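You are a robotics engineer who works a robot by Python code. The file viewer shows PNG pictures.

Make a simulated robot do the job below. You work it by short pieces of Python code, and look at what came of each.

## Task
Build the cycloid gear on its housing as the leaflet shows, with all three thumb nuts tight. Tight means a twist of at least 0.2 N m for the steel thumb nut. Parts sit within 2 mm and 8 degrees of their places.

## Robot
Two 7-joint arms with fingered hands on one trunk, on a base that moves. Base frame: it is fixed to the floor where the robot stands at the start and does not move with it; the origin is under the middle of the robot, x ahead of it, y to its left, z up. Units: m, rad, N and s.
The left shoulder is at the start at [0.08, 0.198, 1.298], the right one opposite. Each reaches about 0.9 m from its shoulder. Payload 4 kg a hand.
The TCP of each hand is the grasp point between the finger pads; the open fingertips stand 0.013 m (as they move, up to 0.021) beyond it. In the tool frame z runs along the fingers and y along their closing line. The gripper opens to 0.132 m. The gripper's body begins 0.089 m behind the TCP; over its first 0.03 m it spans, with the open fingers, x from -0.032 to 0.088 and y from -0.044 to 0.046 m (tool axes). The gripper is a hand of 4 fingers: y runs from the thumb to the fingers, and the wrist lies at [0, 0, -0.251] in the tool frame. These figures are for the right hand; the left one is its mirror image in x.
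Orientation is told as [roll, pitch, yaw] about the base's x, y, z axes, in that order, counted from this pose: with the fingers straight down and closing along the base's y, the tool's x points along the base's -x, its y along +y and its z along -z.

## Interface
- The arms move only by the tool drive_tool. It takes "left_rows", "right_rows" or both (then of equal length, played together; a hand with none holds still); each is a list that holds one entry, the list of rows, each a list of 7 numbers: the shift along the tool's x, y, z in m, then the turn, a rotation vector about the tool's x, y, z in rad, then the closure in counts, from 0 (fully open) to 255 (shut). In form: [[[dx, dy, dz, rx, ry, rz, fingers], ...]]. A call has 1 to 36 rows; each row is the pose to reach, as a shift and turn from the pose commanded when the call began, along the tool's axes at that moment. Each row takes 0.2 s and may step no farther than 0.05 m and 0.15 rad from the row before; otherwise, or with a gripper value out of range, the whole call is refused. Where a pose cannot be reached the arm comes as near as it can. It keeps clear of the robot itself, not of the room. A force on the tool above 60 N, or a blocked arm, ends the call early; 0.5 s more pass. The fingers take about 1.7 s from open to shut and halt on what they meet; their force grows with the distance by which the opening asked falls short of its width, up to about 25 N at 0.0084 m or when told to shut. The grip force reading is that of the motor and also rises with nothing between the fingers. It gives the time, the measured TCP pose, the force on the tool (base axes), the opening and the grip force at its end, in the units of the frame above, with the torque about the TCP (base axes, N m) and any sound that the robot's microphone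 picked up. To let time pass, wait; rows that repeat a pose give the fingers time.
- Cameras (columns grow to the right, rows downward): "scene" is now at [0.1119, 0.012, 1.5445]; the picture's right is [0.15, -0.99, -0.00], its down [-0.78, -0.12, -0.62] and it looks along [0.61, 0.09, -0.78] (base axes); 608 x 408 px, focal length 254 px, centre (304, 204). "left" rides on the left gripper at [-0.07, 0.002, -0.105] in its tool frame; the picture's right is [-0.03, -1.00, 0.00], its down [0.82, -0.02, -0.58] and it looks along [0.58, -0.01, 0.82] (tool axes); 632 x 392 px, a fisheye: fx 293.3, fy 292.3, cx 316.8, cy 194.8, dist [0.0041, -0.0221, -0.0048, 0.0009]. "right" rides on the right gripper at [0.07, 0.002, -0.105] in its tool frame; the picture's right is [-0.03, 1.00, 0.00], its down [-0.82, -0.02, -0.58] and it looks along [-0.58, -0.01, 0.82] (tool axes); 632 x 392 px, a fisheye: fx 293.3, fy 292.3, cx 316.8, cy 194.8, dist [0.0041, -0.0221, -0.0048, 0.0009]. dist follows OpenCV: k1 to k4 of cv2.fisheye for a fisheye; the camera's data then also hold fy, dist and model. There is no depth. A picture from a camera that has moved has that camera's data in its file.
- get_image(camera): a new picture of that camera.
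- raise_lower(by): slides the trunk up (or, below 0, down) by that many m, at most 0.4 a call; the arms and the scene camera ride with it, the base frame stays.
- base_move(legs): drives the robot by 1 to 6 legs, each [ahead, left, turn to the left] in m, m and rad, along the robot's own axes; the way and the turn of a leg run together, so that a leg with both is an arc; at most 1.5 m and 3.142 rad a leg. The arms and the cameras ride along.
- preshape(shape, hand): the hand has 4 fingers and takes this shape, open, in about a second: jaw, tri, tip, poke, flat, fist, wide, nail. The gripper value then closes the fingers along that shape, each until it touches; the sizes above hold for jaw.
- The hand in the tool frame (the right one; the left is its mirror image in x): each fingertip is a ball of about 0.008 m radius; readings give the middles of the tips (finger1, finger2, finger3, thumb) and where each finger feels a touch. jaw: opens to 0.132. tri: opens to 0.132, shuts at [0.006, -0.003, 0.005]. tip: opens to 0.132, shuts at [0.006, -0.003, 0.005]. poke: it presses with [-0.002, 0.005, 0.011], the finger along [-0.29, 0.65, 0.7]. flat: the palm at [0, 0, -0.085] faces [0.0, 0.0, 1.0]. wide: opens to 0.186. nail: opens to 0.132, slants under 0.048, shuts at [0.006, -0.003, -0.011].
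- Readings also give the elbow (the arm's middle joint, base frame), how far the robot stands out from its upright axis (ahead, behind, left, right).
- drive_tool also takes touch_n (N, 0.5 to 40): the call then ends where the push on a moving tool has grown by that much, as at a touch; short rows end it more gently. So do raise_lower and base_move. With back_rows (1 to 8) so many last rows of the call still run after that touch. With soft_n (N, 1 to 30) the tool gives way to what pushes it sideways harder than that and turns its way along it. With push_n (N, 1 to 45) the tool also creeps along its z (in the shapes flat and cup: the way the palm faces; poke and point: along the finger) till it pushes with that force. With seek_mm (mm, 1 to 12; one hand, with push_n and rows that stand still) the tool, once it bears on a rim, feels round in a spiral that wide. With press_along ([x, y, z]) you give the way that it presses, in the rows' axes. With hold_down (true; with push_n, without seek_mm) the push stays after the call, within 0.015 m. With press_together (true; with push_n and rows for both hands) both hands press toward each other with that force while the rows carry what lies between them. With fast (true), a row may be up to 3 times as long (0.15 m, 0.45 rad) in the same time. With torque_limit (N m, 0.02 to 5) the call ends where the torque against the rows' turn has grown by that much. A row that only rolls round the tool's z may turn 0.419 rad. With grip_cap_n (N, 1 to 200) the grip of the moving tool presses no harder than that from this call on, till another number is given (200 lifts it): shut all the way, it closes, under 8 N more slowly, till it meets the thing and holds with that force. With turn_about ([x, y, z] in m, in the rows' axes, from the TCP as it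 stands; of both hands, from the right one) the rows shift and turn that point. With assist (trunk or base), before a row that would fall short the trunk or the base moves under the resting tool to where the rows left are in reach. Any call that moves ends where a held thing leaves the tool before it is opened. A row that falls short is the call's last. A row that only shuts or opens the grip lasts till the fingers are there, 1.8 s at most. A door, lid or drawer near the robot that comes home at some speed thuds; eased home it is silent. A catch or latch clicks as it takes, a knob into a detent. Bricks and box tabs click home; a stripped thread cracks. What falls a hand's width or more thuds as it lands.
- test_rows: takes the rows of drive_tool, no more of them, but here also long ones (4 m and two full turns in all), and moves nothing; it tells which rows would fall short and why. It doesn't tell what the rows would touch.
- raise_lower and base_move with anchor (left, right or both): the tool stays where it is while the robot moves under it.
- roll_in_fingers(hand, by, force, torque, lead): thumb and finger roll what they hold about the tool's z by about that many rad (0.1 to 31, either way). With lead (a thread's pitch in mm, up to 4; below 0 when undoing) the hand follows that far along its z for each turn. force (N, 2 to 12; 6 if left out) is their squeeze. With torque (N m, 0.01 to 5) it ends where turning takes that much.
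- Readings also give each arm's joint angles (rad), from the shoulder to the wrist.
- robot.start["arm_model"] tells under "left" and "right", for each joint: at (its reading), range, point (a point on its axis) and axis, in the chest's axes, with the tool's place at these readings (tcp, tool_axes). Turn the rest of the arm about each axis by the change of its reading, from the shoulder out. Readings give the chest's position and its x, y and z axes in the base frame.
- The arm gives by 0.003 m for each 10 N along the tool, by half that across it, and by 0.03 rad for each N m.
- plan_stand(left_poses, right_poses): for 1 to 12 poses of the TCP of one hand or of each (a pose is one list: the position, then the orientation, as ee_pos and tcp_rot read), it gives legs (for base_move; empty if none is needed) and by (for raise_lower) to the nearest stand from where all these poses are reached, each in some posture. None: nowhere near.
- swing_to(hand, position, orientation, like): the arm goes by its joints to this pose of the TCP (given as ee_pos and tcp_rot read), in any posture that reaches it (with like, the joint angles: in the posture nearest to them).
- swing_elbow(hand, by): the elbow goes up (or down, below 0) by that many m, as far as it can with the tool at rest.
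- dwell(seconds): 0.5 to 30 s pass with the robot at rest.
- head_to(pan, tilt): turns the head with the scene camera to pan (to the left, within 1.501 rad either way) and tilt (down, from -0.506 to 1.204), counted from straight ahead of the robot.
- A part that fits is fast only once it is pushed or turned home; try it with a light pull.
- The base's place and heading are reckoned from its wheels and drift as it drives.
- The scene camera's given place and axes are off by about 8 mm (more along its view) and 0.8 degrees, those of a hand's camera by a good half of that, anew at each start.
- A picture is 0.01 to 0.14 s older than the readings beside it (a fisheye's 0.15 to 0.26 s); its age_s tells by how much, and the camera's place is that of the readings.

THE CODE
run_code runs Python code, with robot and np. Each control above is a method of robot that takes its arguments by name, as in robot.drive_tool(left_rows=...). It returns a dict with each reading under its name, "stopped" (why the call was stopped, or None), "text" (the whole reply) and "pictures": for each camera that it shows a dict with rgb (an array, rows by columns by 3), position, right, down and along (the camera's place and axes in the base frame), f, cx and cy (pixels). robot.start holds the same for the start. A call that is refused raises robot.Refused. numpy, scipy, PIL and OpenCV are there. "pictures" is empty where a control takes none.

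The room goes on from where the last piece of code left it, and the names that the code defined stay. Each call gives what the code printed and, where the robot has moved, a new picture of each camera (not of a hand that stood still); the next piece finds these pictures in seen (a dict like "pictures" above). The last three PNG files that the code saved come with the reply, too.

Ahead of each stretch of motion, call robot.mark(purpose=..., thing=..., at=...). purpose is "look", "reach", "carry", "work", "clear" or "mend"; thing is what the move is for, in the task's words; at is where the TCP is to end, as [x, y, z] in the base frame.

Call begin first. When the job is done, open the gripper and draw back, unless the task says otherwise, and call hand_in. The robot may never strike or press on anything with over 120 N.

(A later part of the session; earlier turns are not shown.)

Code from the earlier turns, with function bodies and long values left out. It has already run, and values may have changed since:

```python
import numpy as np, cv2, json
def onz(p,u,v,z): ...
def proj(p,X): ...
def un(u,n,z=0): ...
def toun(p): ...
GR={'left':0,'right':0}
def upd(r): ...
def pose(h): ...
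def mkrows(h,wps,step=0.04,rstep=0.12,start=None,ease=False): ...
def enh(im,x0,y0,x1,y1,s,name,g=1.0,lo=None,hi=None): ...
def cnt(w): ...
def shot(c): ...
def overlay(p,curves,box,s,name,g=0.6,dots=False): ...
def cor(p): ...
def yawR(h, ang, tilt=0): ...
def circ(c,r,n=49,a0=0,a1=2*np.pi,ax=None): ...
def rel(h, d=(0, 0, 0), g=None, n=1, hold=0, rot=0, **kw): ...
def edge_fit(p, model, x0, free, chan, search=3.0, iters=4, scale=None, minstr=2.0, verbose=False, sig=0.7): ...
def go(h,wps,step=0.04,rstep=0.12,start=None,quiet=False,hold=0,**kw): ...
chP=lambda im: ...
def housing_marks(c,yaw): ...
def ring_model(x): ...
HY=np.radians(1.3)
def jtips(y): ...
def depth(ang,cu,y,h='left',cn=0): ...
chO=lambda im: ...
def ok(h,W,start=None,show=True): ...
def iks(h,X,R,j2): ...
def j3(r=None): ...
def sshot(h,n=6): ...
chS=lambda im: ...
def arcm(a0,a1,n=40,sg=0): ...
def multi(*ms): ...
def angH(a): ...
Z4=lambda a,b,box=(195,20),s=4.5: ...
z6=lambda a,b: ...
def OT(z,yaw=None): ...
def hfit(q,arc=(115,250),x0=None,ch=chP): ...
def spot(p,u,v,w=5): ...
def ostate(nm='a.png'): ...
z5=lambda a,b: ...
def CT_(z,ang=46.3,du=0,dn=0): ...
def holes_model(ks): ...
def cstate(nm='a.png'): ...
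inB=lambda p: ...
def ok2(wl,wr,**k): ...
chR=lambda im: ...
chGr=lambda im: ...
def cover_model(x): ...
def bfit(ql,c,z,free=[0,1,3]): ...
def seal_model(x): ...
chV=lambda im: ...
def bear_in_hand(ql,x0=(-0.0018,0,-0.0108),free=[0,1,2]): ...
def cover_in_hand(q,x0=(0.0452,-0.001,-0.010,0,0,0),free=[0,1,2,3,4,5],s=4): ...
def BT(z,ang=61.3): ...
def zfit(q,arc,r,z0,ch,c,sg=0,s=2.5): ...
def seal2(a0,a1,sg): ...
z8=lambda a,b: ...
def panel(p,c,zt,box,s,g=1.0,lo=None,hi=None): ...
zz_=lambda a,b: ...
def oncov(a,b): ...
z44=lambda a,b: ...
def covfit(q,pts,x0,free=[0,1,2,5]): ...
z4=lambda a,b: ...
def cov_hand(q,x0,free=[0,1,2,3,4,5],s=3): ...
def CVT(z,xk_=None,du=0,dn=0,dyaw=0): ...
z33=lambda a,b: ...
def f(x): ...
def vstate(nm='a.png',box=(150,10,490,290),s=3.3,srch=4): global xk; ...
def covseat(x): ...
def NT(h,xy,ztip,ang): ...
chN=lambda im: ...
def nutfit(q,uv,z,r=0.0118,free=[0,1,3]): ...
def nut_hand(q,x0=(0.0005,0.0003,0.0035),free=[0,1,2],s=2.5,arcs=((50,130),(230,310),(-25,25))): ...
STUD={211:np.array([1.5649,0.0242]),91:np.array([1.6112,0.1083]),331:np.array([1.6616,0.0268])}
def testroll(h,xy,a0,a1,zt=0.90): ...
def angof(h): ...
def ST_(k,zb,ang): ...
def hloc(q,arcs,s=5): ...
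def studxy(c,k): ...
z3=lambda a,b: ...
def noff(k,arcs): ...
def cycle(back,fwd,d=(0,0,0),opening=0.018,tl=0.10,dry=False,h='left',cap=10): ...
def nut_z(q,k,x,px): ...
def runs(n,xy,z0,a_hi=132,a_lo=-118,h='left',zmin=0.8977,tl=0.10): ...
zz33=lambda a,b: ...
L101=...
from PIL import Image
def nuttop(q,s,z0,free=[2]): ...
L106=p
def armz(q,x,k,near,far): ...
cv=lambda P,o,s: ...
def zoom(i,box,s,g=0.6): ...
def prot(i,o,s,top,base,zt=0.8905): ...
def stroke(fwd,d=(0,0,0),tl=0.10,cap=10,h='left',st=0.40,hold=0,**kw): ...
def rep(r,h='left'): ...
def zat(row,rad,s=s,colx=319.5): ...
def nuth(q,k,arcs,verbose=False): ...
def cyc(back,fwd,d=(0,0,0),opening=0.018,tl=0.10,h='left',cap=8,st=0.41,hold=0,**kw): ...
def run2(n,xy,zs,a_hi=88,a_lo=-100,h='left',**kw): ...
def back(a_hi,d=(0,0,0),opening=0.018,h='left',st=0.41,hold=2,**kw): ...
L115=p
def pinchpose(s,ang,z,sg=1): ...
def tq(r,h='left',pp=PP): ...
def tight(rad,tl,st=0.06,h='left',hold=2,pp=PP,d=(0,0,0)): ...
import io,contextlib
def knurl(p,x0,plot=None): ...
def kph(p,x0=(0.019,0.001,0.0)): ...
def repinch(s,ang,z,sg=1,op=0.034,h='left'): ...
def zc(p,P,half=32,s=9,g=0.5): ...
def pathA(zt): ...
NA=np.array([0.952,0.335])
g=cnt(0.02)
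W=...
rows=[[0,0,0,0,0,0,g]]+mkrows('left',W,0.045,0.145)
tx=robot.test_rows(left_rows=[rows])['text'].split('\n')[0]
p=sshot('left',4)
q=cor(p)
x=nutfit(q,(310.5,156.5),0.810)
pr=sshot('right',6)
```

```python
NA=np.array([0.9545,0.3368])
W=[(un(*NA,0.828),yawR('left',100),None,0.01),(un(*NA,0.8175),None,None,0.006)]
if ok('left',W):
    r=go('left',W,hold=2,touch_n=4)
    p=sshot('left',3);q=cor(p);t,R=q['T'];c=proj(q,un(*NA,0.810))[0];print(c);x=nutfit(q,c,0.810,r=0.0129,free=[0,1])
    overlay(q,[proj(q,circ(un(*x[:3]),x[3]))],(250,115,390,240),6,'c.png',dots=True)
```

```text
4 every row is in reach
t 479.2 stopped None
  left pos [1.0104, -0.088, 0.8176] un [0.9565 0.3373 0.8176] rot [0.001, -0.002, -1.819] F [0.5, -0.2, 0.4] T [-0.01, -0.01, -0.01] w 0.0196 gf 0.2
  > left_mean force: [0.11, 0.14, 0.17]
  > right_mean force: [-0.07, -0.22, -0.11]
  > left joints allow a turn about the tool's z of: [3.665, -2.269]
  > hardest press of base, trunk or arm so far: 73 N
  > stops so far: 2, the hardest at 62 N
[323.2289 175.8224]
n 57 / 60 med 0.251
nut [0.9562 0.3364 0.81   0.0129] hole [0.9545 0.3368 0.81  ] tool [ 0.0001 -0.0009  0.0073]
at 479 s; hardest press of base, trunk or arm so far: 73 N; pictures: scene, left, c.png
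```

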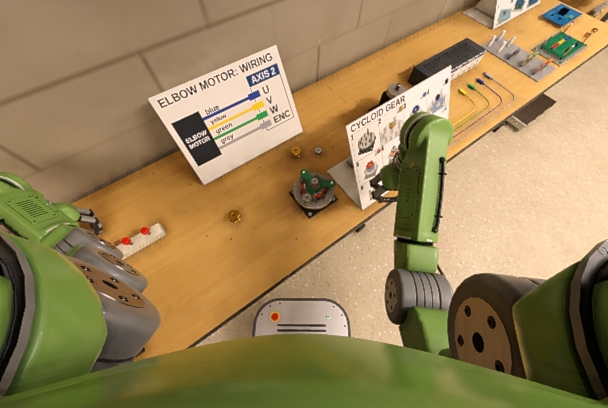

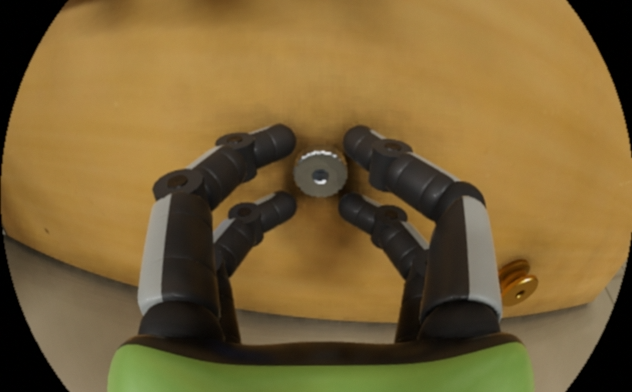

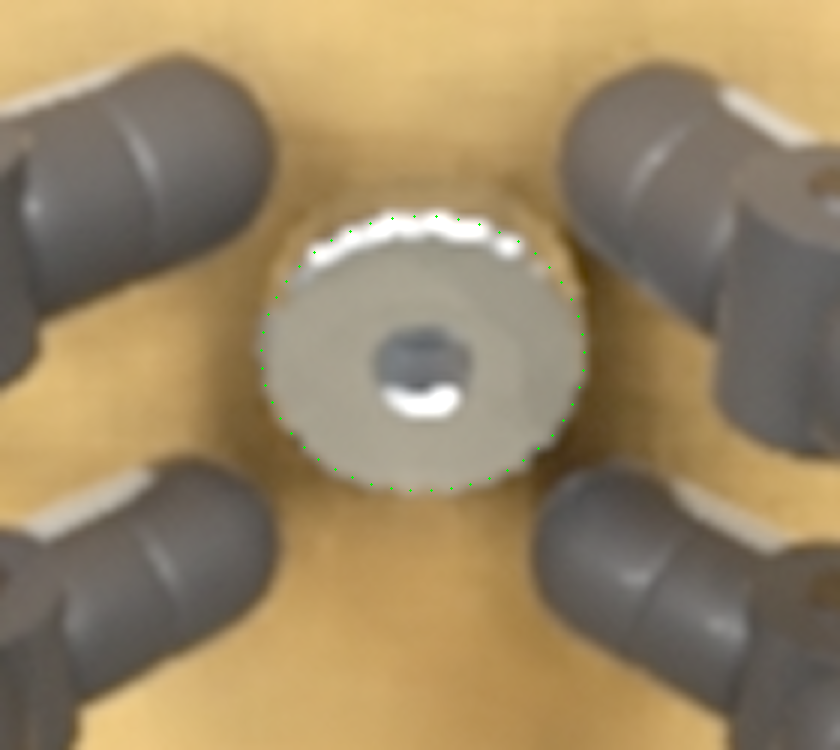

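```python
g=GR['left']
r=upd(robot.drive_tool(left_rows=[[[0,0,0,0,0,0,g]]*3],push_n=4));rep(r)
r=upd(robot.drive_tool(left_rows=[[[0,0,0,0,0,0,255.]]*6],push_n=4,grip_cap_n=10));GR['left']=255.;rep(r);print(r['left_fingertips'])
p=sshot('left',3);q=cor(p);xa,m=nut_hand(q,(0.0003,0.0003,0.003),free=[0,1])
Image.fromarray(enh(p['rgb'],250,115,390,240,6,None,0.6,0,None)).save('c.png')
```

```text
t 480.3 None | un [0.9563 0.338  0.8137] ang 100.2 F [ 0.4 -0.8  4.6] T [-0.06, 0.04, -0.01] w 0.0195 0.0 j [1.035, 0.675, 0.038, 0.848, 2.532, 1.901, 0.712]
  > left_touch: [[-0.0177, 0.0169, 0.0155], [0.0199, 0.0174, 0.0149], -, [-0.0167, -0.0198, 0.0148]]
t 482.2 None | un [0.9565 0.3382 0.8137] ang 100.2 F [-1.3 -0.3  3.3] T [-0.01, 0.04, 0.0] w 0.0001 10.4 j [1.035, 0.674, 0.04, 0.852, 2.531, 1.904, 0.71]
[[-0.0174, 0.006, 0.0044], [0.0174, 0.0053, 0.0055], [0.0178, -0.0062, 0.0052], [-0.019, -0.0048, 0.0044]]
n 44 / 60 med 0.189
nut in hand [ 0.13 -0.09  3.  ] centre px [318.5  179.34]
at 482 s; hardest press of base, trunk or arm so far: 73 N; pictures: scene, left, c.png
```

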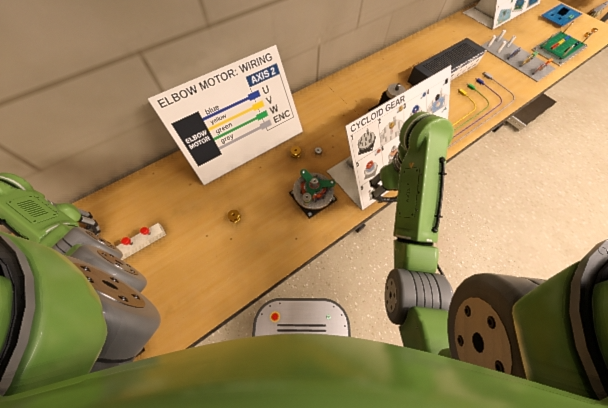

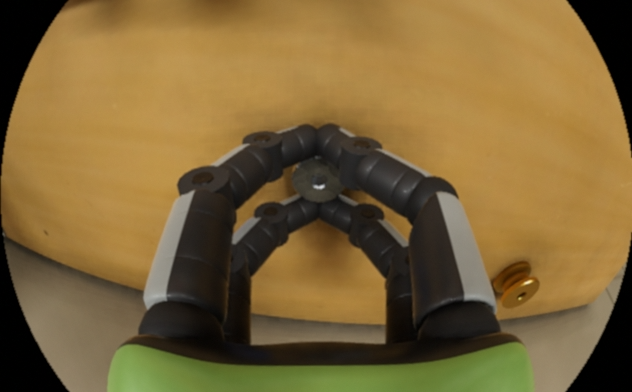

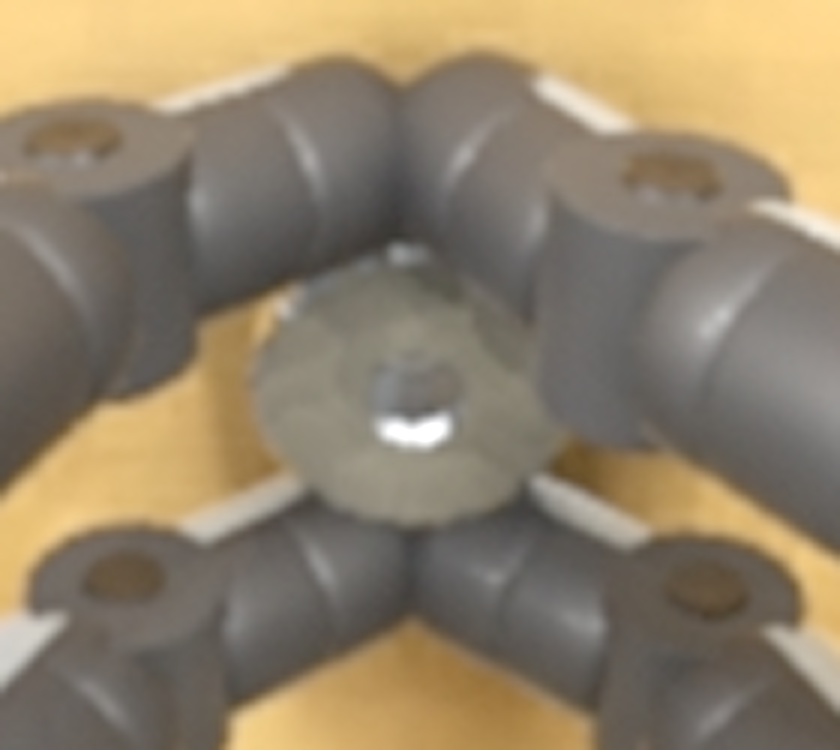

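```python
STUD[91]=np.array([1.6109,0.1078])
Pt,Rt=ST_(91,0.8975,92)
robot.mark(purpose='carry',thing='second thumb nut',at=[float(a) for a in ST_(91,0.891,92)[0]])
r=rel('left',(0,0,0.024),n=3)
p=shot('left');q=cor(p);xa,m=nut_hand(q,(0.0003,0.0003,0.003),free=[0,1])
if not r['stopped'] and abs(xa[0])<0.002:
    r=upd(robot.raise_lower(by=0.05));rep(r)
    W=[(un(1.05,0.295,0.925),yawR('left',100),None),(un(1.25,0.21,0.94),yawR('left',98),None),(un(1.48,0.135,0.94),yawR('left',94),None),(Pt+un(-0.02,0.004,0.018),Rt,None,0.035),(Pt+un(0,0,0.006),Rt,None,0.015),(Pt,Rt,None,0.006)]
    if ok('left',W):
        r=go('left',W,step=0.04,hold=2);print(r['left_joint angles'])
```

```text
t 483.1 stopped None
  left pos [1.0116, -0.0871, 0.836] un [0.9572 0.3386 0.836 ] rot [0.001, 0.0, -1.819] F [0.4, 0.6, 0.3] T [-0.01, -0.01, 0.01] w 0.0001 gf 10.2
  > left joints allow a turn about the tool's z of: [3.665, -2.269]
  > hardest press of base, trunk or arm so far: 73 N
  > stops so far: 2, the hardest at 62 N
n 38 / 60 med 0.147
nut in hand [ 0.05 -0.37  3.  ] centre px [319.1  179.21]
t 484.3 None | un [0.957  0.3381 0.8862] ang 100.2 F [-0.1  0.9  0.6] T [-0.02, 0.0, -0.02] w 0.0001 9.7 j [1.033, 0.639, 0.098, 0.908, 2.473, 2.018, 0.653]
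23 every row is in reach
t 490.0 stopped None
  left pos [1.5095, -0.571, 0.9113] un [1.6106 0.1036 0.9113] rot [0.0, 0.004, -1.96] F [-0.2, -0.7, 0.1] T [0.01, 0.01, -0.01] w 0.0001 gf 10.0
  > left_mean force: [0.05, -0.2, -0.26]
  > right_mean force: [0.36, -0.08, 0.17]
  > left joints allow a turn about the tool's z of: [4.887, -1.222]
  > hardest press of base, trunk or arm so far: 73 N
  > stops so far: 2, the hardest at 62 N
[-0.405, 0.449, 0.136, 1.23, 2.311, 2.281, 1.792]
at 490 s; hardest press of base, trunk or arm so far: 73 N; pictures: scene, right, left
```

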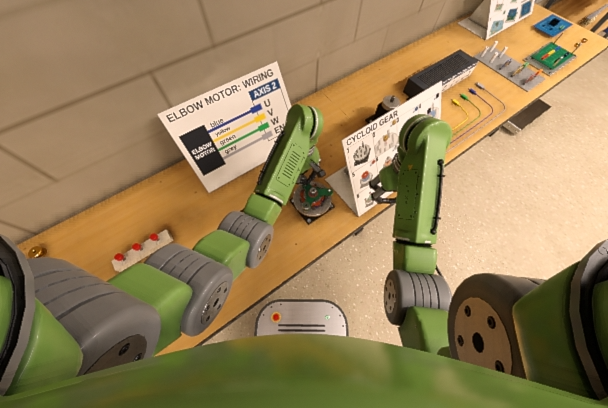

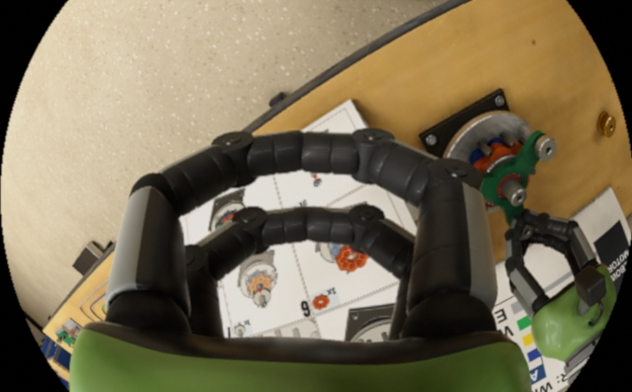

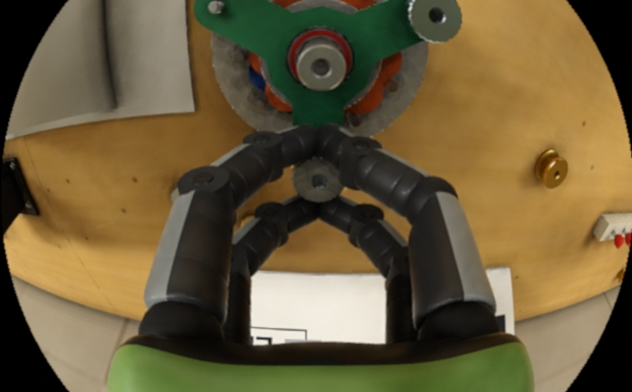

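```python
p=sshot('left',4);q=cor(p);LA2=p;t,R=q['T'];print('tcp',toun(t))
x=hloc(q,[(-10,65),(120,190)]);print('plate',x,'stud',studxy(x,91))
x3,E=edge_fit(q,multi(arcm(-10,65,36),arcm(120,190,36)),x,[0,1,2],chP,search=2,scale=[1e-3]*4,verbose=True);print('z free',x3)
xs,E=edge_fit(q,ring_model,[x[0],x[1],0.9045,0.0098],[0,1,3],lambda im:im.mean(2),search=4,scale=[1e-3]*4,verbose=True);print('shaft',xs)
xb,E=edge_fit(q,ring_model,[*studxy(x,211),0.8955,0.0129],[0,1],lambda im:im.mean(2)+chN(im),search=4,scale=[1e-3]*4,verbose=True);print('nut B',xb,'expected',studxy(x,211))
print('stud331',toun(onz(q,215,9,0.892)),studxy(x,331))
xa,m=nut_hand(q,(0.0003,0.0003,0.003),free=[0,1]);X=toun(t+R@(xa+[0,0,0.0103]));print('nut bottom',X,'off',((X[:2]-studxy(x,91))*1000).round(1))
overlay(q,[proj(q,c) for c in housing_marks(x[:2],HY)]+[proj(q,circ(un(*xs[:3]),xs[3])),proj(q,circ(un(*xb[:3]),xb[3])),proj(q,circ(t+R@xa,0.0129))],(185,0,475,220),4,'a.png',dots=True)
```

```text
tcp [1.6105 0.1036 0.9105]
n 67 / 72 med 0.126
plate [1.6125 0.0519 0.848  0.0656] stud [1.6113 0.1079]
n 67 / 72 med 0.151
z free [1.6125 0.0522 0.8476 0.0656]
n 60 / 60 med 0.129
shaft [1.6128 0.0524 0.9045 0.01  ]
n 39 / 60 med 0.241
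nut B [1.5651 0.0234 0.8955 0.0129] expected [1.5647 0.0228]
stud331 [1.66   0.0275 0.892 ] [1.6617 0.025 ]
n 45 / 60 med 0.249
nut in hand [0.29 0.06 3.  ] centre px [318.17 179.63]
nut bottom [1.6106 0.104  0.8972] off [-0.7 -3.9]
at 490 s; hardest press of base, trunk or arm so far: 73 N; pictures: a.png
```

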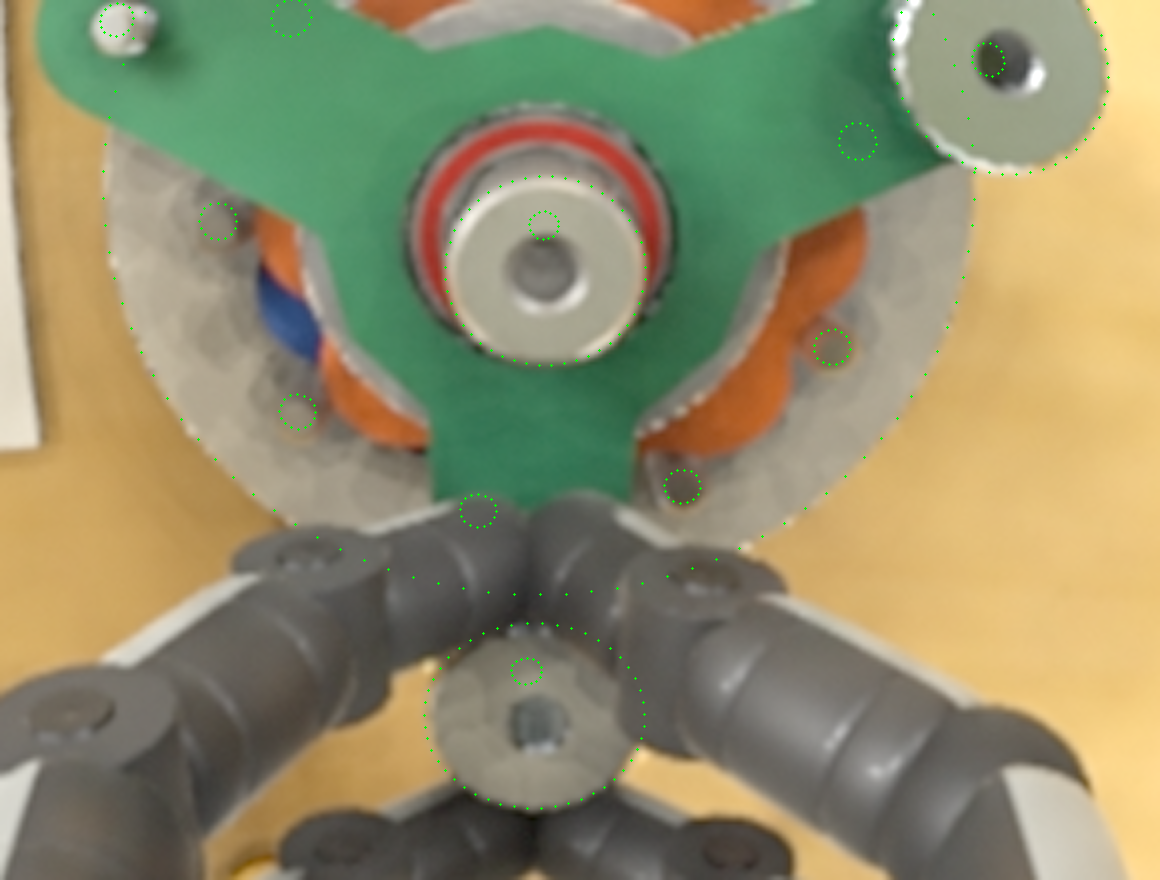

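```python
def off91(p=None,k=91,arcs=[(-10,65),(120,190)]):
    p=p or sshot('left',3);q=cor(p);t,R=q['T']
    with contextlib.redirect_stdout(io.StringIO()):
        x=hloc(q,arcs)
        xs,E=edge_fit(q,ring_model,[x[0],x[1],0.9045,0.010],[0,1],lambda im:im.mean(2),search=4,scale=[1e-3]*4)
        xa,m=nut_hand(q,(0.0003,0.0003,0.003),free=[0,1])
    c=(x[:2]+xs[:2])/2;X=toun(t+R@(xa+[0,0,0.0103]));o=X[:2]-studxy(c,k)
    print('plate',x[:2],'shaft',xs[:2],'nut px',proj(q,t+R@xa)[0].round(1),'nut bottom',X,'off mm',(o*1000).round(1));return p,o
r=rel('left',(0.0007,0.0034,-0.001),n=2,hold=2,touch_n=2)
p,o=off91()
```

```text
t 491.0 stopped None
  left pos [1.5096, -0.5655, 0.9092] un [1.6084 0.1086 0.9092] rot [0.0, 0.004, -1.96] F [0.0, 0.7, -0.8] T [-0.03, -0.01, 0.02] w 0.0001 gf 9.8
  > left_mean force: [-0.27, -0.12, -0.36]
  > right_mean force: [0.08, -0.13, 0.49]
  > left joints allow a turn about the tool's z of: [4.887, -1.222]
  > hardest press of base, trunk or arm so far: 73 N
  > stops so far: 2, the hardest at 62 N
plate [1.6116 0.052 ] shaft [1.6121 0.0521] nut px [318.2 179.6] nut bottom [1.6094 0.1086 0.8958] off mm [-1.2  0.6]
at 491 s; hardest press of base, trunk or arm so far: 73 N; pictures: scene, left
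```

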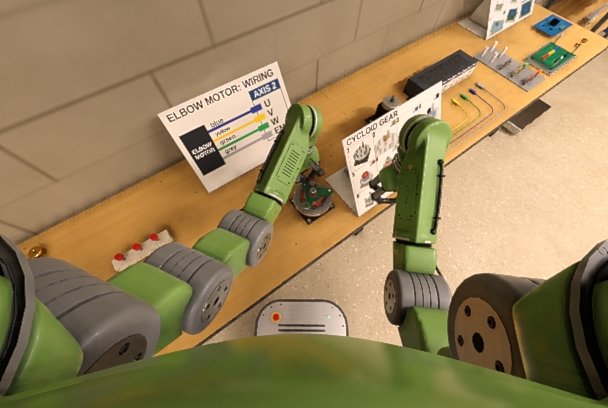

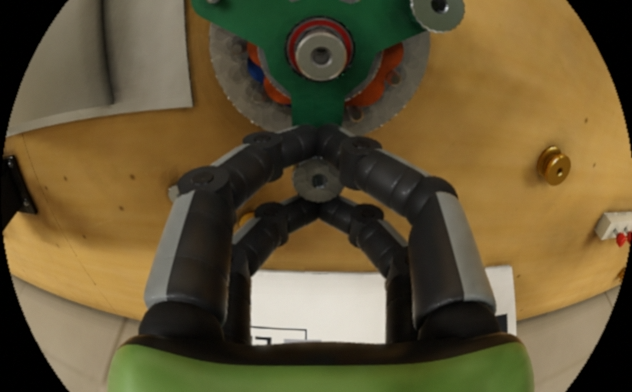

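```python
r=rel('left',(0.0010,-0.0004,-0.002),n=2,hold=2,touch_n=2)
p,o=off91()
```

```text
t 492.0 stopped None
  left pos [1.5114, -0.5685, 0.907] un [1.6113 0.1066 0.907 ] rot [0.0, 0.004, -1.96] F [0.4, -0.3, 0.7] T [-0.01, 0.02, 0.03] w 0.0001 gf 10.0
  > left_mean force: [0.4, -0.05, -0.57]
  > right_mean force: [0.21, 0.03, -0.32]
  > left joints allow a turn about the tool's z of: [4.887, -1.222]
  > hardest press of base, trunk or arm so far: 73 N
  > stops so far: 2, the hardest at 62 N
plate [1.6133 0.0511] shaft [1.6135 0.0515] nut px [318.3 179.6] nut bottom [1.6119 0.1072 0.8932] off mm [-0.2 -0.1]
at 492 s; hardest press of base, trunk or arm so far: 73 N; pictures: scene
```

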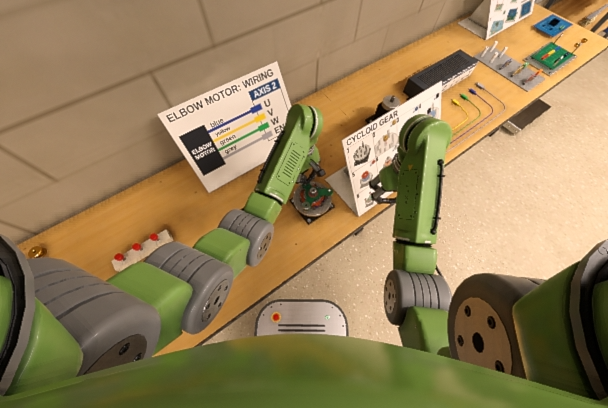

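```python
r=rel('left',(0,0,-0.0045),n=3,hold=2,touch_n=2)
p,o=off91();Image.fromarray(enh(p['rgb'],250,115,390,240,6,None,0.6,0,None)).save('c.png')
```

```text
t 493.7 stopped stopped in row 5 (left hand): the force on the tool changed by as much as was asked; the commanded pose now lies on the row's line, as far along as the tool got
  left pos [1.5116, -0.5683, 0.9032] un [1.6114 0.1069 0.9032] rot [0.001, 0.003, -1.961] F [0.2, 0.4, -0.4] T [-0.01, 0.0, 0.0] w 0.0001 gf 9.7
  > left_mean force: [-0.72, -0.56, 1.37]
  > right_mean force: [0.05, -0.11, 0.03]
  > left joints allow a turn about the tool's z of: [4.887, -1.047]
  > hardest press of base, trunk or arm so far: 73 N
  > stops so far: 2, the hardest at 62 N
  > stopped in row 5 (left hand): the force on the tool changed by as much as was asked; the commanded pose now lies on the row's line, as far along as the tool got
plate [1.6128 0.0516] shaft [1.6131 0.0516] nut px [318.3 179.3] nut bottom [1.6116 0.1072 0.89  ] off mm [-0.  -0.4]
at 494 s; hardest press of base, trunk or arm so far: 73 N; pictures: scene, left, c.png
```

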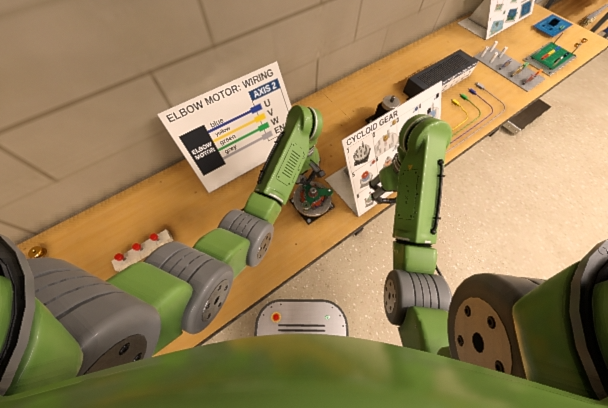

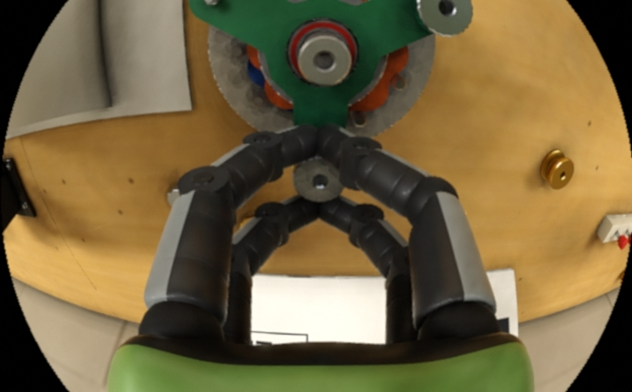

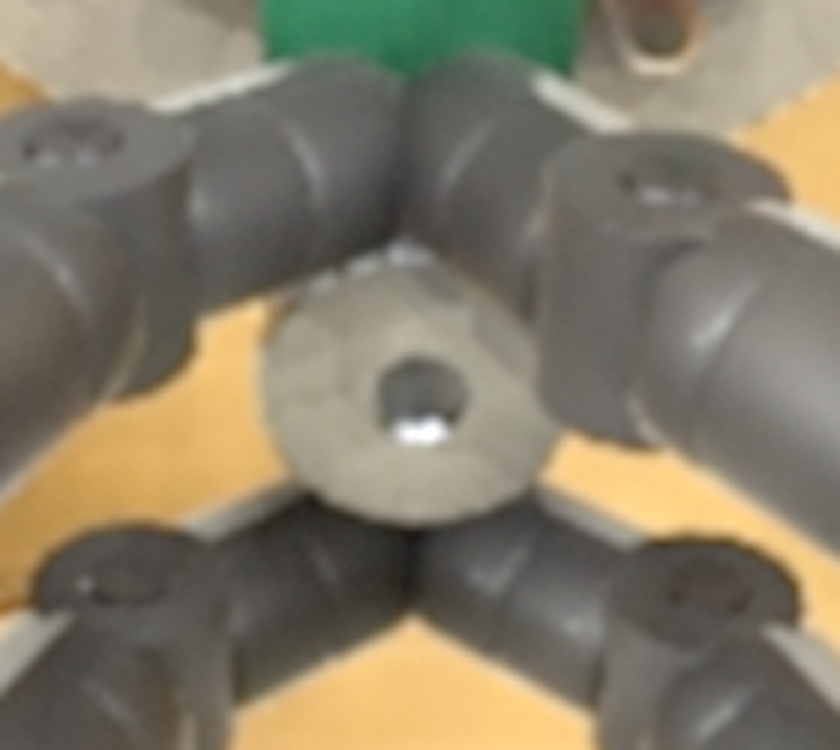

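```python
robot.mark(purpose='work',thing='second thumb nut (start it and run it down)',at=[float(a) for a in un(1.6113,0.1075,0.901)])
r=stroke(np.radians(208),tl=0.15,cap=10,st=0.3,push_n=2.5,hold=1);print(r['left_fingertips'])
p=sshot('left',3);q=cor(p);LA3=p;xa,m=nut_hand(q,(0.0003,0.0003,0.002),free=[0,1])
Image.fromarray(enh(p['rgb'],190,90,450,330,4,None,0.6,0,None)).save('c.png')
```

```text
t 497.0 None | un [1.6097 0.1075 0.8997] ang -116.0 F [0.1 0.4 2.3] T [-0.03, 0.0, 0.05] w 0.0001 9.4 j [-0.401, 0.332, 0.433, 0.963, 2.4, 2.14, -1.756]
[[-0.0174, 0.006, 0.0044], [0.0184, 0.0035, 0.0048], [0.0178, -0.0062, 0.0052], [-0.0193, -0.0045, 0.005]]
n 40 / 60 med 0.23
nut in hand [ 1.72 -0.08  2.  ] centre px [318.39 183.36]
at 497 s; hardest press of base, trunk or arm so far: 73 N; pictures: scene, left, c.png
```

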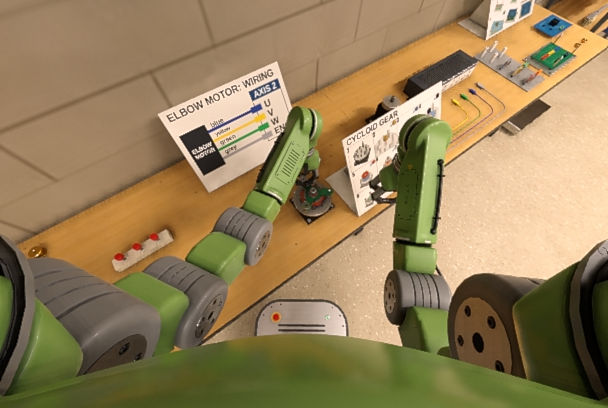

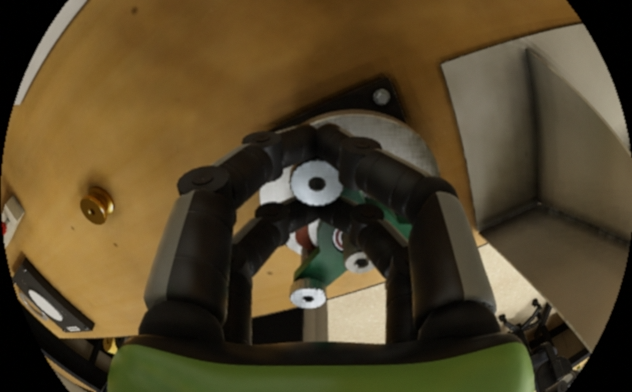

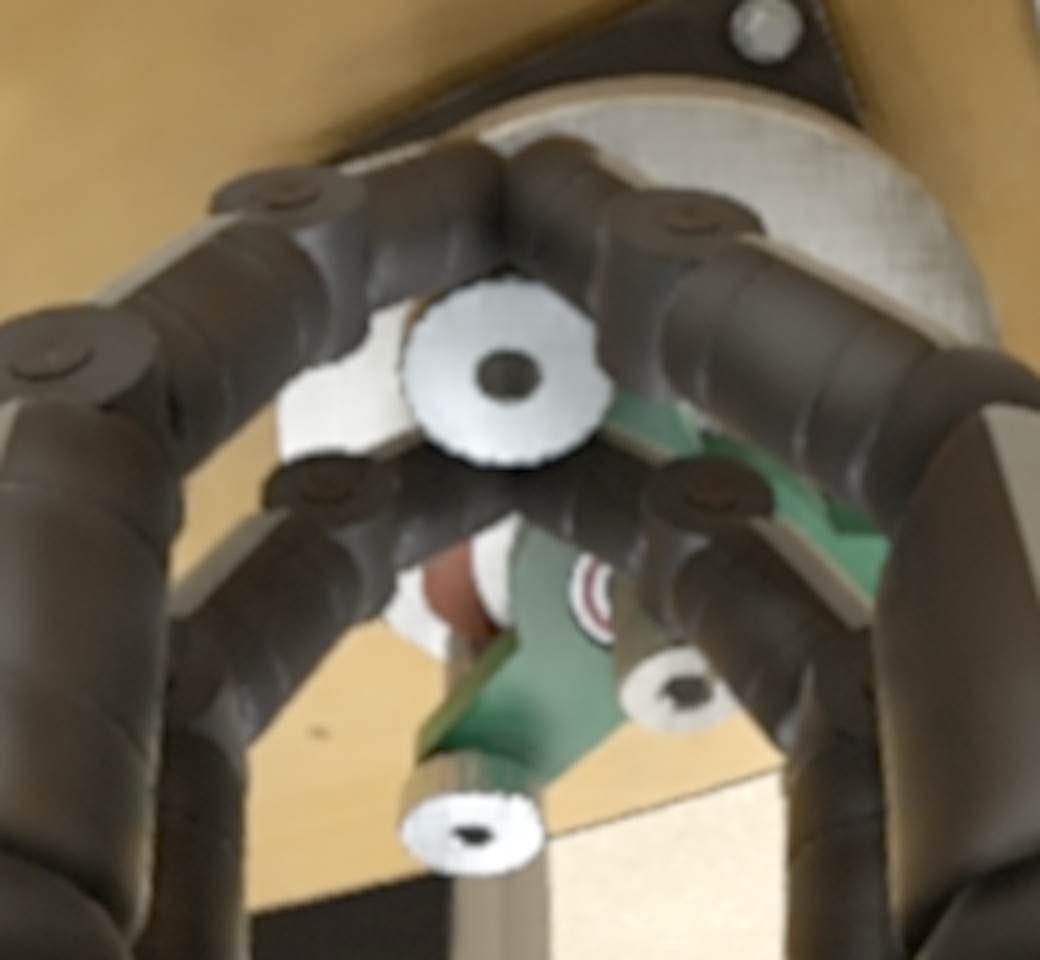

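```python
r=rel('left',(0.0005,0,0.0028),n=2,hold=2,touch_n=3)
p=sshot('left',3);q=cor(p);xa,m=nut_hand(q,(0.0003,0.0003,0.002),free=[0,1])
nuth(q,91,[(20,100)]);nuth(cor(LA3),91,[(20,100)])
```

```text
t 498.2 stopped None
  left pos [1.5103, -0.5676, 0.9023] un [1.6099 0.107  0.9023] rot [0.002, -0.003, 0.692] F [0.2, -1.1, -3.1] T [-0.06, -0.02, 0.04] w 0.0001 gf 10.4
  > left_mean force: [-1.72, -0.3, -1.5]
  > right_mean force: [-0.14, 0.19, 0.2]
  > left joints allow a turn about the tool's z of: [1.222, -4.712]
  > hardest press of base, trunk or arm so far: 73 N
  > stops so far: 2, the hardest at 62 N
n 42 / 60 med 0.177
nut in hand [1.25 1.1  2.  ] centre px [315.9  182.45]
housing [1.6114 0.0515] px [315.6 183.1] nut top 0.9024 miss mm 1.2 tcp [1.6103 0.1077 0.9023] stud [1.6101 0.1075]
housing [1.6096 0.052 ] px [315.9 183.2] nut top 0.9005 miss mm 0.3 tcp [1.6089 0.1074 0.8996] stud [1.6083 0.108 ]
at 498 s; hardest press of base, trunk or arm so far: 73 N; pictures: scene
```

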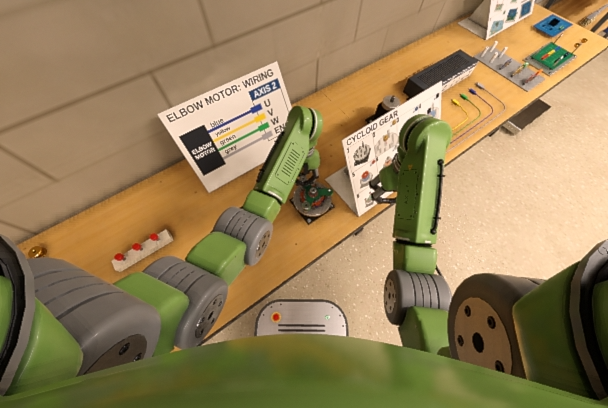

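```python
LA4=p
def shift(a,b,box):
    x0,y0,x1,y1=box;A=a['rgb'].mean(2).astype(np.float32);B=b['rgb'].mean(2).astype(np.float32)
    Wm=np.eye(2,3,dtype=np.float32);Wm[:,2]=[x0,y0]
    cc,Wm=cv2.findTransformECC(A[y0:y1,x0:x1].copy(),B,Wm,cv2.MOTION_TRANSLATION,(3,200,1e-6),None,1);return (Wm[:,2]-[x0,y0]).round(2),round(cc,3)
for nm,box in (('nut A',(298,165,336,204)),('nut B',(288,275,330,312)),('bolt',(368,84,396,110)),('knob',(80,188,118,226)),('finger',(240,128,280,150))): print(nm,shift(LA3,LA4,box))
qa=cor(LA3);qb=cor(LA4)
for nm,P in (('nut A',un(1.610,0.1077,0.900)),('nut B',un(1.5645,0.023,0.8955)),('knob',un(1.354,0.133,0.82))): print(nm,'expected',(proj(qb,P)-proj(qa,P)).round(2))
```

```text
nut A (array([ 0.17, -0.69]), 0.984)
nut B (array([-0.57, -1.36]), 0.992)
bolt (array([ 0.37, -0.32]), 0.993)
knob (array([ 0.11, -1.91]), 0.997)
finger (array([ 0.18, -0.09]), 0.997)
nut A expected [[-2.43 -1.65]]
nut B expected [[-1.66 -2.35]]
knob expected [[ 0.83 -1.1 ]]
at 498 s; hardest press of base, trunk or arm so far: 73 N; pictures: none, as the robot has not moved
```

```python
SA=np.array([1.6106,0.1074])
r=run2(4,SA,[0.9025,0.9022,0.902,0.902],a_hi=92,a_lo=-112,tl=0.12,cap=8,touch_n=20);print(r['left_fingertips'])
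p=sshot('left',3);q=cor(p);LA5=p
if angof('left')<-90: nuth(q,91,[(20,100)])
```

```text
t 504.3 None | un [1.6112 0.1085 0.9013] ang -112.2 F [-2.1  0.5  0. ] T [-0.01, -0.04, 0.02] w 0.0001 7.5 j [-0.403, 0.321, 0.475, 0.929, 2.402, 2.136, -1.686]
  > left_touch: [-, [0.0122, 0.003, 0.0047], [0.0118, -0.0007, 0.0042], -]
t 510.4 None | un [1.6108 0.1086 0.9017] ang -111.9 F [-1.5 -0.8  0.2] T [-0.05, 0.05, 0.03] w 0.0001 5.8 j [-0.403, 0.312, 0.483, 0.939, 2.393, 2.145, -1.684]
t 516.5 None | un [1.6108 0.1085 0.9018] ang -112.1 F [-1.3  0.9 -0.1] T [0.01, -0.03, 0.02] w 0.0001 6.2 j [-0.403, 0.309, 0.503, 0.93, 2.384, 2.162, -1.698]
t 522.8 None | un [1.6114 0.1069 0.906 ] ang -111.8 F [-0.3  1.3  1.4] T [0.01, 0.01, 0.02] w 0.0001 5.3 j [-0.403, 0.297, 0.531, 0.913, 2.389, 2.155, -1.689]
[[-0.0186, 0.0066, 0.0047], [0.0176, 0.0056, 0.004], [0.0188, -0.0077, 0.005], [-0.0188, -0.0052, 0.0048]]
housing [1.6119 0.0524] px [315.9 175.2] nut top 0.8989 miss mm 0.1 tcp [1.6116 0.1076 0.9048] stud [1.6107 0.1084]
at 523 s; hardest press of base, trunk or arm so far: 73 N; pictures: scene, left
```

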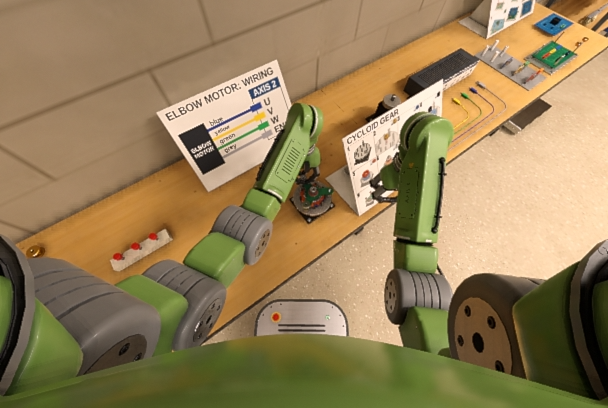

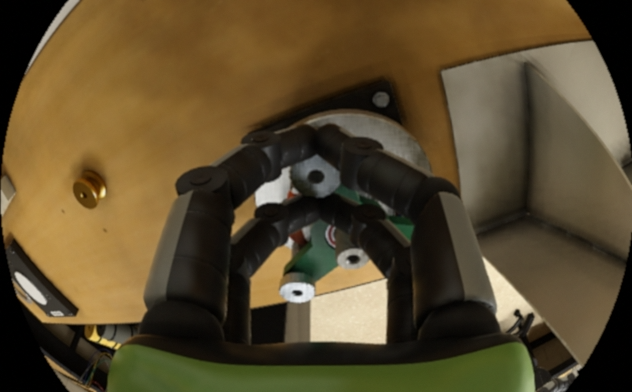

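```python
print(r['chest position'],r['trunk travel left (down, up)'])
def cyc_n(n,ds,a_hi=92,a_lo=-112,**kw):
    for i in range(n):
        a=angof('left')
        while a>a_lo+270: a-=360
        r=cyc(np.radians(a_hi-a),np.radians(a_hi-a_lo),ds[i] if i<len(ds) else (0,0,0),hold=1 if i==n-1 else 0,**kw);print('   chest z',r['chest position'][2])
        if r['stopped']: break
    return r
r=cyc_n(1,[(-0.0004,0,-0.002)],tl=0.12,cap=8,touch_n=20)
p=sshot('left',3);q=cor(p)
if angof('left')<-90: nuth(q,91,[(20,100)])
```

```text
[1.0442, -0.8457, 1.3885] [-0.799, 0.041]
Traceback (most recent call last):
  File "code240", line 9, in <module>
    r=cyc_n(1,[(-0.0004,0,-0.002)],tl=0.12,cap=8,touch_n=20)
  File "code240", line 6, in cyc_n
    r=cyc(np.radians(a_hi-a),np.radians(a_hi-a_lo),ds[i] if i<len(ds) else (0,0,0),hold=1 if i==n-1 else 0,**kw);print('   chest z',r['chest position'][2])
  File "code207", line 8, in cyc
    r=upd(robot.drive_tool(**{h+'_rows':[rows]},torque_limit=tl,grip_cap_n=cap,**kw));GR[h]=255.;rep(r,h);return r
          ~~~~~~~~~~~~~~~~^^^^^^^^^^^^^^^^^^^^^^^^^^^^^^^^^^^^^^^^^^^^^^^^^^^^^^^^^^
Refused: row 2 steps farther than a row can; nothing moved
at 523 s; hardest press of base, trunk or arm so far: 73 N; pictures: scene
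```

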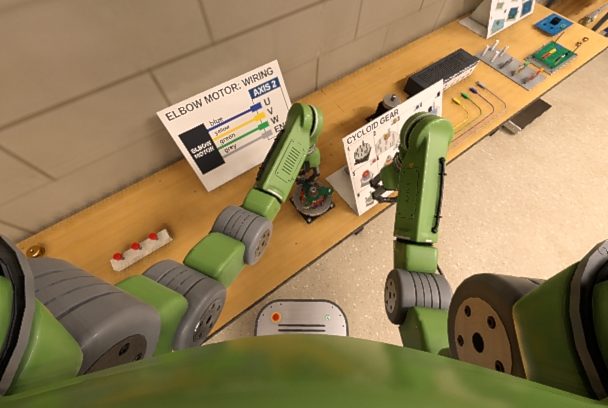

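```python
def cyc(back,fwd,d=(0,0,0),opening=0.018,tl=0.10,h='left',cap=8,st=0.41,hold=0,**kw):
    t,R=pose(h);v=np.array(R.T@un(*d));go_=cnt(opening)
    nb=int(np.ceil(back/st));nf=int(np.ceil(fwd/st));f=lambda s:[float(a) for a in v*s]
    rows=[[0,0,0,0,0,0,go_]]
    rows+=[f(min(1,i/4.))+[0,0,float(-back*i/nb),go_] for i in range(1,nb+1)]
    rows+=[f(1)+[0,0,float(-back),255.]]
    rows+=[f(1)+[0,0,float(-back+fwd*i/nf),255.] for i in range(1,nf+1)];rows+=[rows[-1]]*hold
    r=upd(robot.drive_tool(**{h+'_rows':[rows]},torque_limit=tl,grip_cap_n=cap,**kw));GR[h]=255.;rep(r,h);return r
r=cyc_n(2,[(-0.0004,0,-0.002)],tl=0.12,cap=8,touch_n=20);print(r['left_fingertips'])
p=sshot('left',3);q=cor(p)
if angof('left')<-90: nuth(q,91,[(20,100)])
```

```text
t 528.9 None | un [1.6097 0.1079 0.9029] ang -112.1 F [-0.6  3.1  1.1] T [0.01, 0.01, 0.02] w 0.0001 8.1 j [-0.401, 0.29, 0.545, 0.899, 2.398, 2.145, -1.688]
   chest z 1.3885
t 535.0 None | un [1.61   0.1078 0.9024] ang -112.4 F [-1.4  3.1 -0.5] T [0.03, 0.01, 0.03] w 0.0001 8.0 j [-0.405, 0.29, 0.534, 0.92, 2.386, 2.155, -1.698]
   chest z 1.3866
[[-0.0185, 0.0047, 0.0051], [0.0183, 0.006, 0.0045], [0.0174, -0.0061, 0.0056], [-0.0195, -0.0057, 0.0045]]
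housing [1.6076 0.0522] px [311.4 178.5] nut top 0.8965 miss mm 0.8 tcp [1.6104 0.1075 0.9014] stud [1.6063 0.1082]
at 535 s; hardest press of base, trunk or arm so far: 73 N; pictures: scene
```

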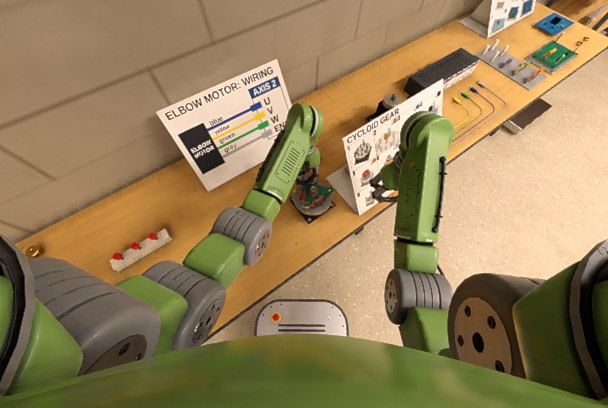

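```python
r=cyc_n(2,[(0,0.0006,-0.0007),(0,0,-0.0003)],tl=0.12,cap=8,touch_n=20);print(r['left_fingertips'])
p=sshot('left',3);q=cor(p);LA6=p
if angof('left')<-90: nuth(q,91,[(20,100)])
Image.fromarray(enh(p['rgb'],190,90,450,330,4,None,0.6,0,None)).save('c.png')
```

```text
t 540.9 None | un [1.6105 0.1081 0.9009] ang -111.8 F [-0.1  1.7 -0.9] T [-0.05, -0.01, 0.04] w 0.0001 8.0 j [-0.403, 0.286, 0.545, 0.902, 2.395, 2.143, -1.681]
   chest z 1.3866
t 547.3 None | un [1.6111 0.108  0.9018] ang -111.7 F [-0.7 -0.3  1.4] T [0.0, 0.01, -0.02] w 0.0001 6.2 j [-0.401, 0.288, 0.557, 0.885, 2.398, 2.142, -1.679]
   chest z 1.3866
[[-0.0184, 0.0055, 0.0055], [0.0185, 0.0057, 0.0056], [0.0184, -0.0061, 0.0047], [-0.0188, -0.0029, 0.0038]]
housing [1.611  0.0526] px [317.1 176.6] nut top 0.8961 miss mm 0.5 tcp [1.6106 0.1081 0.9011] stud [1.6097 0.1086]
at 547 s; hardest press of base, trunk or arm so far: 73 N; pictures: scene, c.png
```

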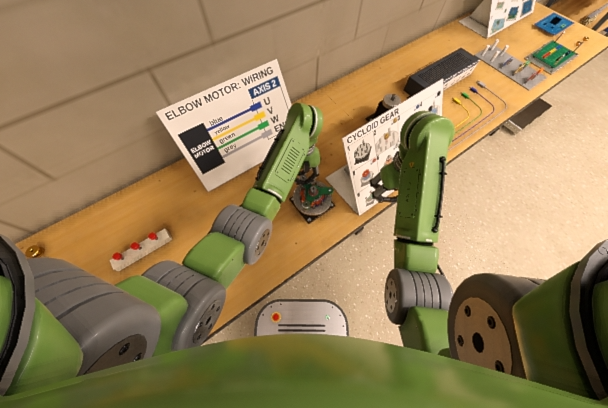

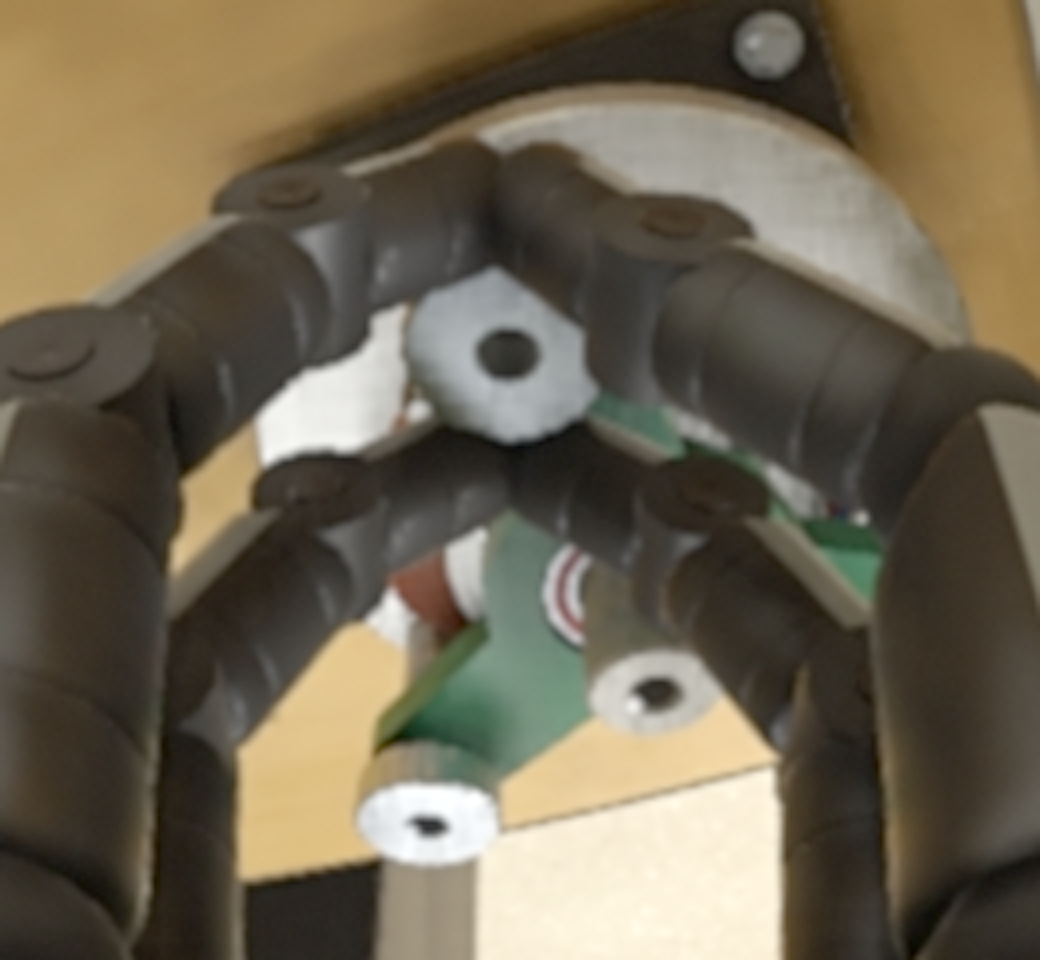

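```python
r=cyc_n(1,[(0,0,-0.0004)],tl=0.08,cap=10,touch_n=20);print(r['left_fingertips'])
p=sshot('left',3);q=cor(p);LA7=p
if angof('left')<-90: nuth(q,91,[(20,100)])
```

```text
t 553.8 None | un [1.6116 0.1079 0.9011] ang -112.1 F [-0.5  2.2 -0.4] T [0.01, 0.04, 0.01] w 0.0001 9.2 j [-0.403, 0.293, 0.539, 0.909, 2.388, 2.161, -1.698]
   chest z 1.3838
[[-0.018, 0.0048, 0.0063], [0.0179, 0.003, 0.0047], [0.0187, -0.0051, 0.0063], [-0.0186, -0.0006, 0.0039]]
housing [1.6118 0.0524] px [317.7 177.2] nut top 0.8965 miss mm 0.2 tcp [1.6108 0.1079 0.9006] stud [1.6105 0.1083]
at 554 s; hardest press of base, trunk or arm so far: 73 N; pictures: scene
```

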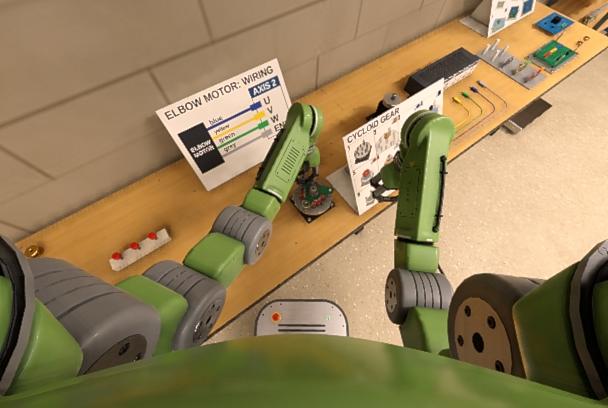

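```python
PP=np.array([0.0205,0,0]);SA=np.array([1.6107,0.1080]);g=cnt(0.038)
P1,R1=pinchpose(SA,-90,0.9010);P2,R2=pinchpose(SA,-68,0.8975)
robot.mark(purpose='work',thing='second thumb nut (tighten)',at=[float(a) for a in pinchpose(SA,-110,0.8975)[0]])
GR['left']=g
rows=[[0,0,0,0,0,0,g]]+mkrows('left',[(P1,R1,g,0.008),(P2,R2,g,0.008)],0.008,0.14);rows+=[rows[-1]]*2
tx=robot.test_rows(left_rows=[rows])['text'].split('\n')[0];print(tx)
if 'every row' in tx:
    r=upd(robot.drive_tool(left_rows=[rows],touch_n=5));rep(r)
    p=sshot('left',4);q=cor(p);LA8=p;t,R=q['T']
    x,zz=nuth(q,91,[(60,160)]);print('nut in tool',R.T@(un(*studxy(x,91),0.896)-t))
    kph(p,(0.021,0,0.001))
    overlay(q,[proj(q,circ(un(*studxy(x,91),0.896),0.0129))]+[proj(q,t+R@np.array(a)) for a in r['left_fingertips']],(170,80,470,310),4,'a.png',dots=True)
```

```text
every row is in reach
t 556.6 None | un [1.6028 0.1267 0.8969] ang -68.0 F [ 0.2 -0.2  0.2] T [0.0, 0.01, 0.01] w 0.0394 0.1 j [-0.361, 0.344, 0.443, 0.955, 2.384, 2.166, -0.972]
housing [1.611  0.0513] px [316.9 216.2] nut top 0.8969 miss mm 0.0 tcp [1.6024 0.126  0.897 ] stud [1.6098 0.1072]
nut in tool [0.0201 0.0002 0.001 ]
ang -68.0 phase [np.float64(9.8), np.float64(12.4)] amp [np.float64(3.8), np.float64(2.8)]
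at 557 s; hardest press of base, trunk or arm so far: 73 N; pictures: scene, left, a.png
```

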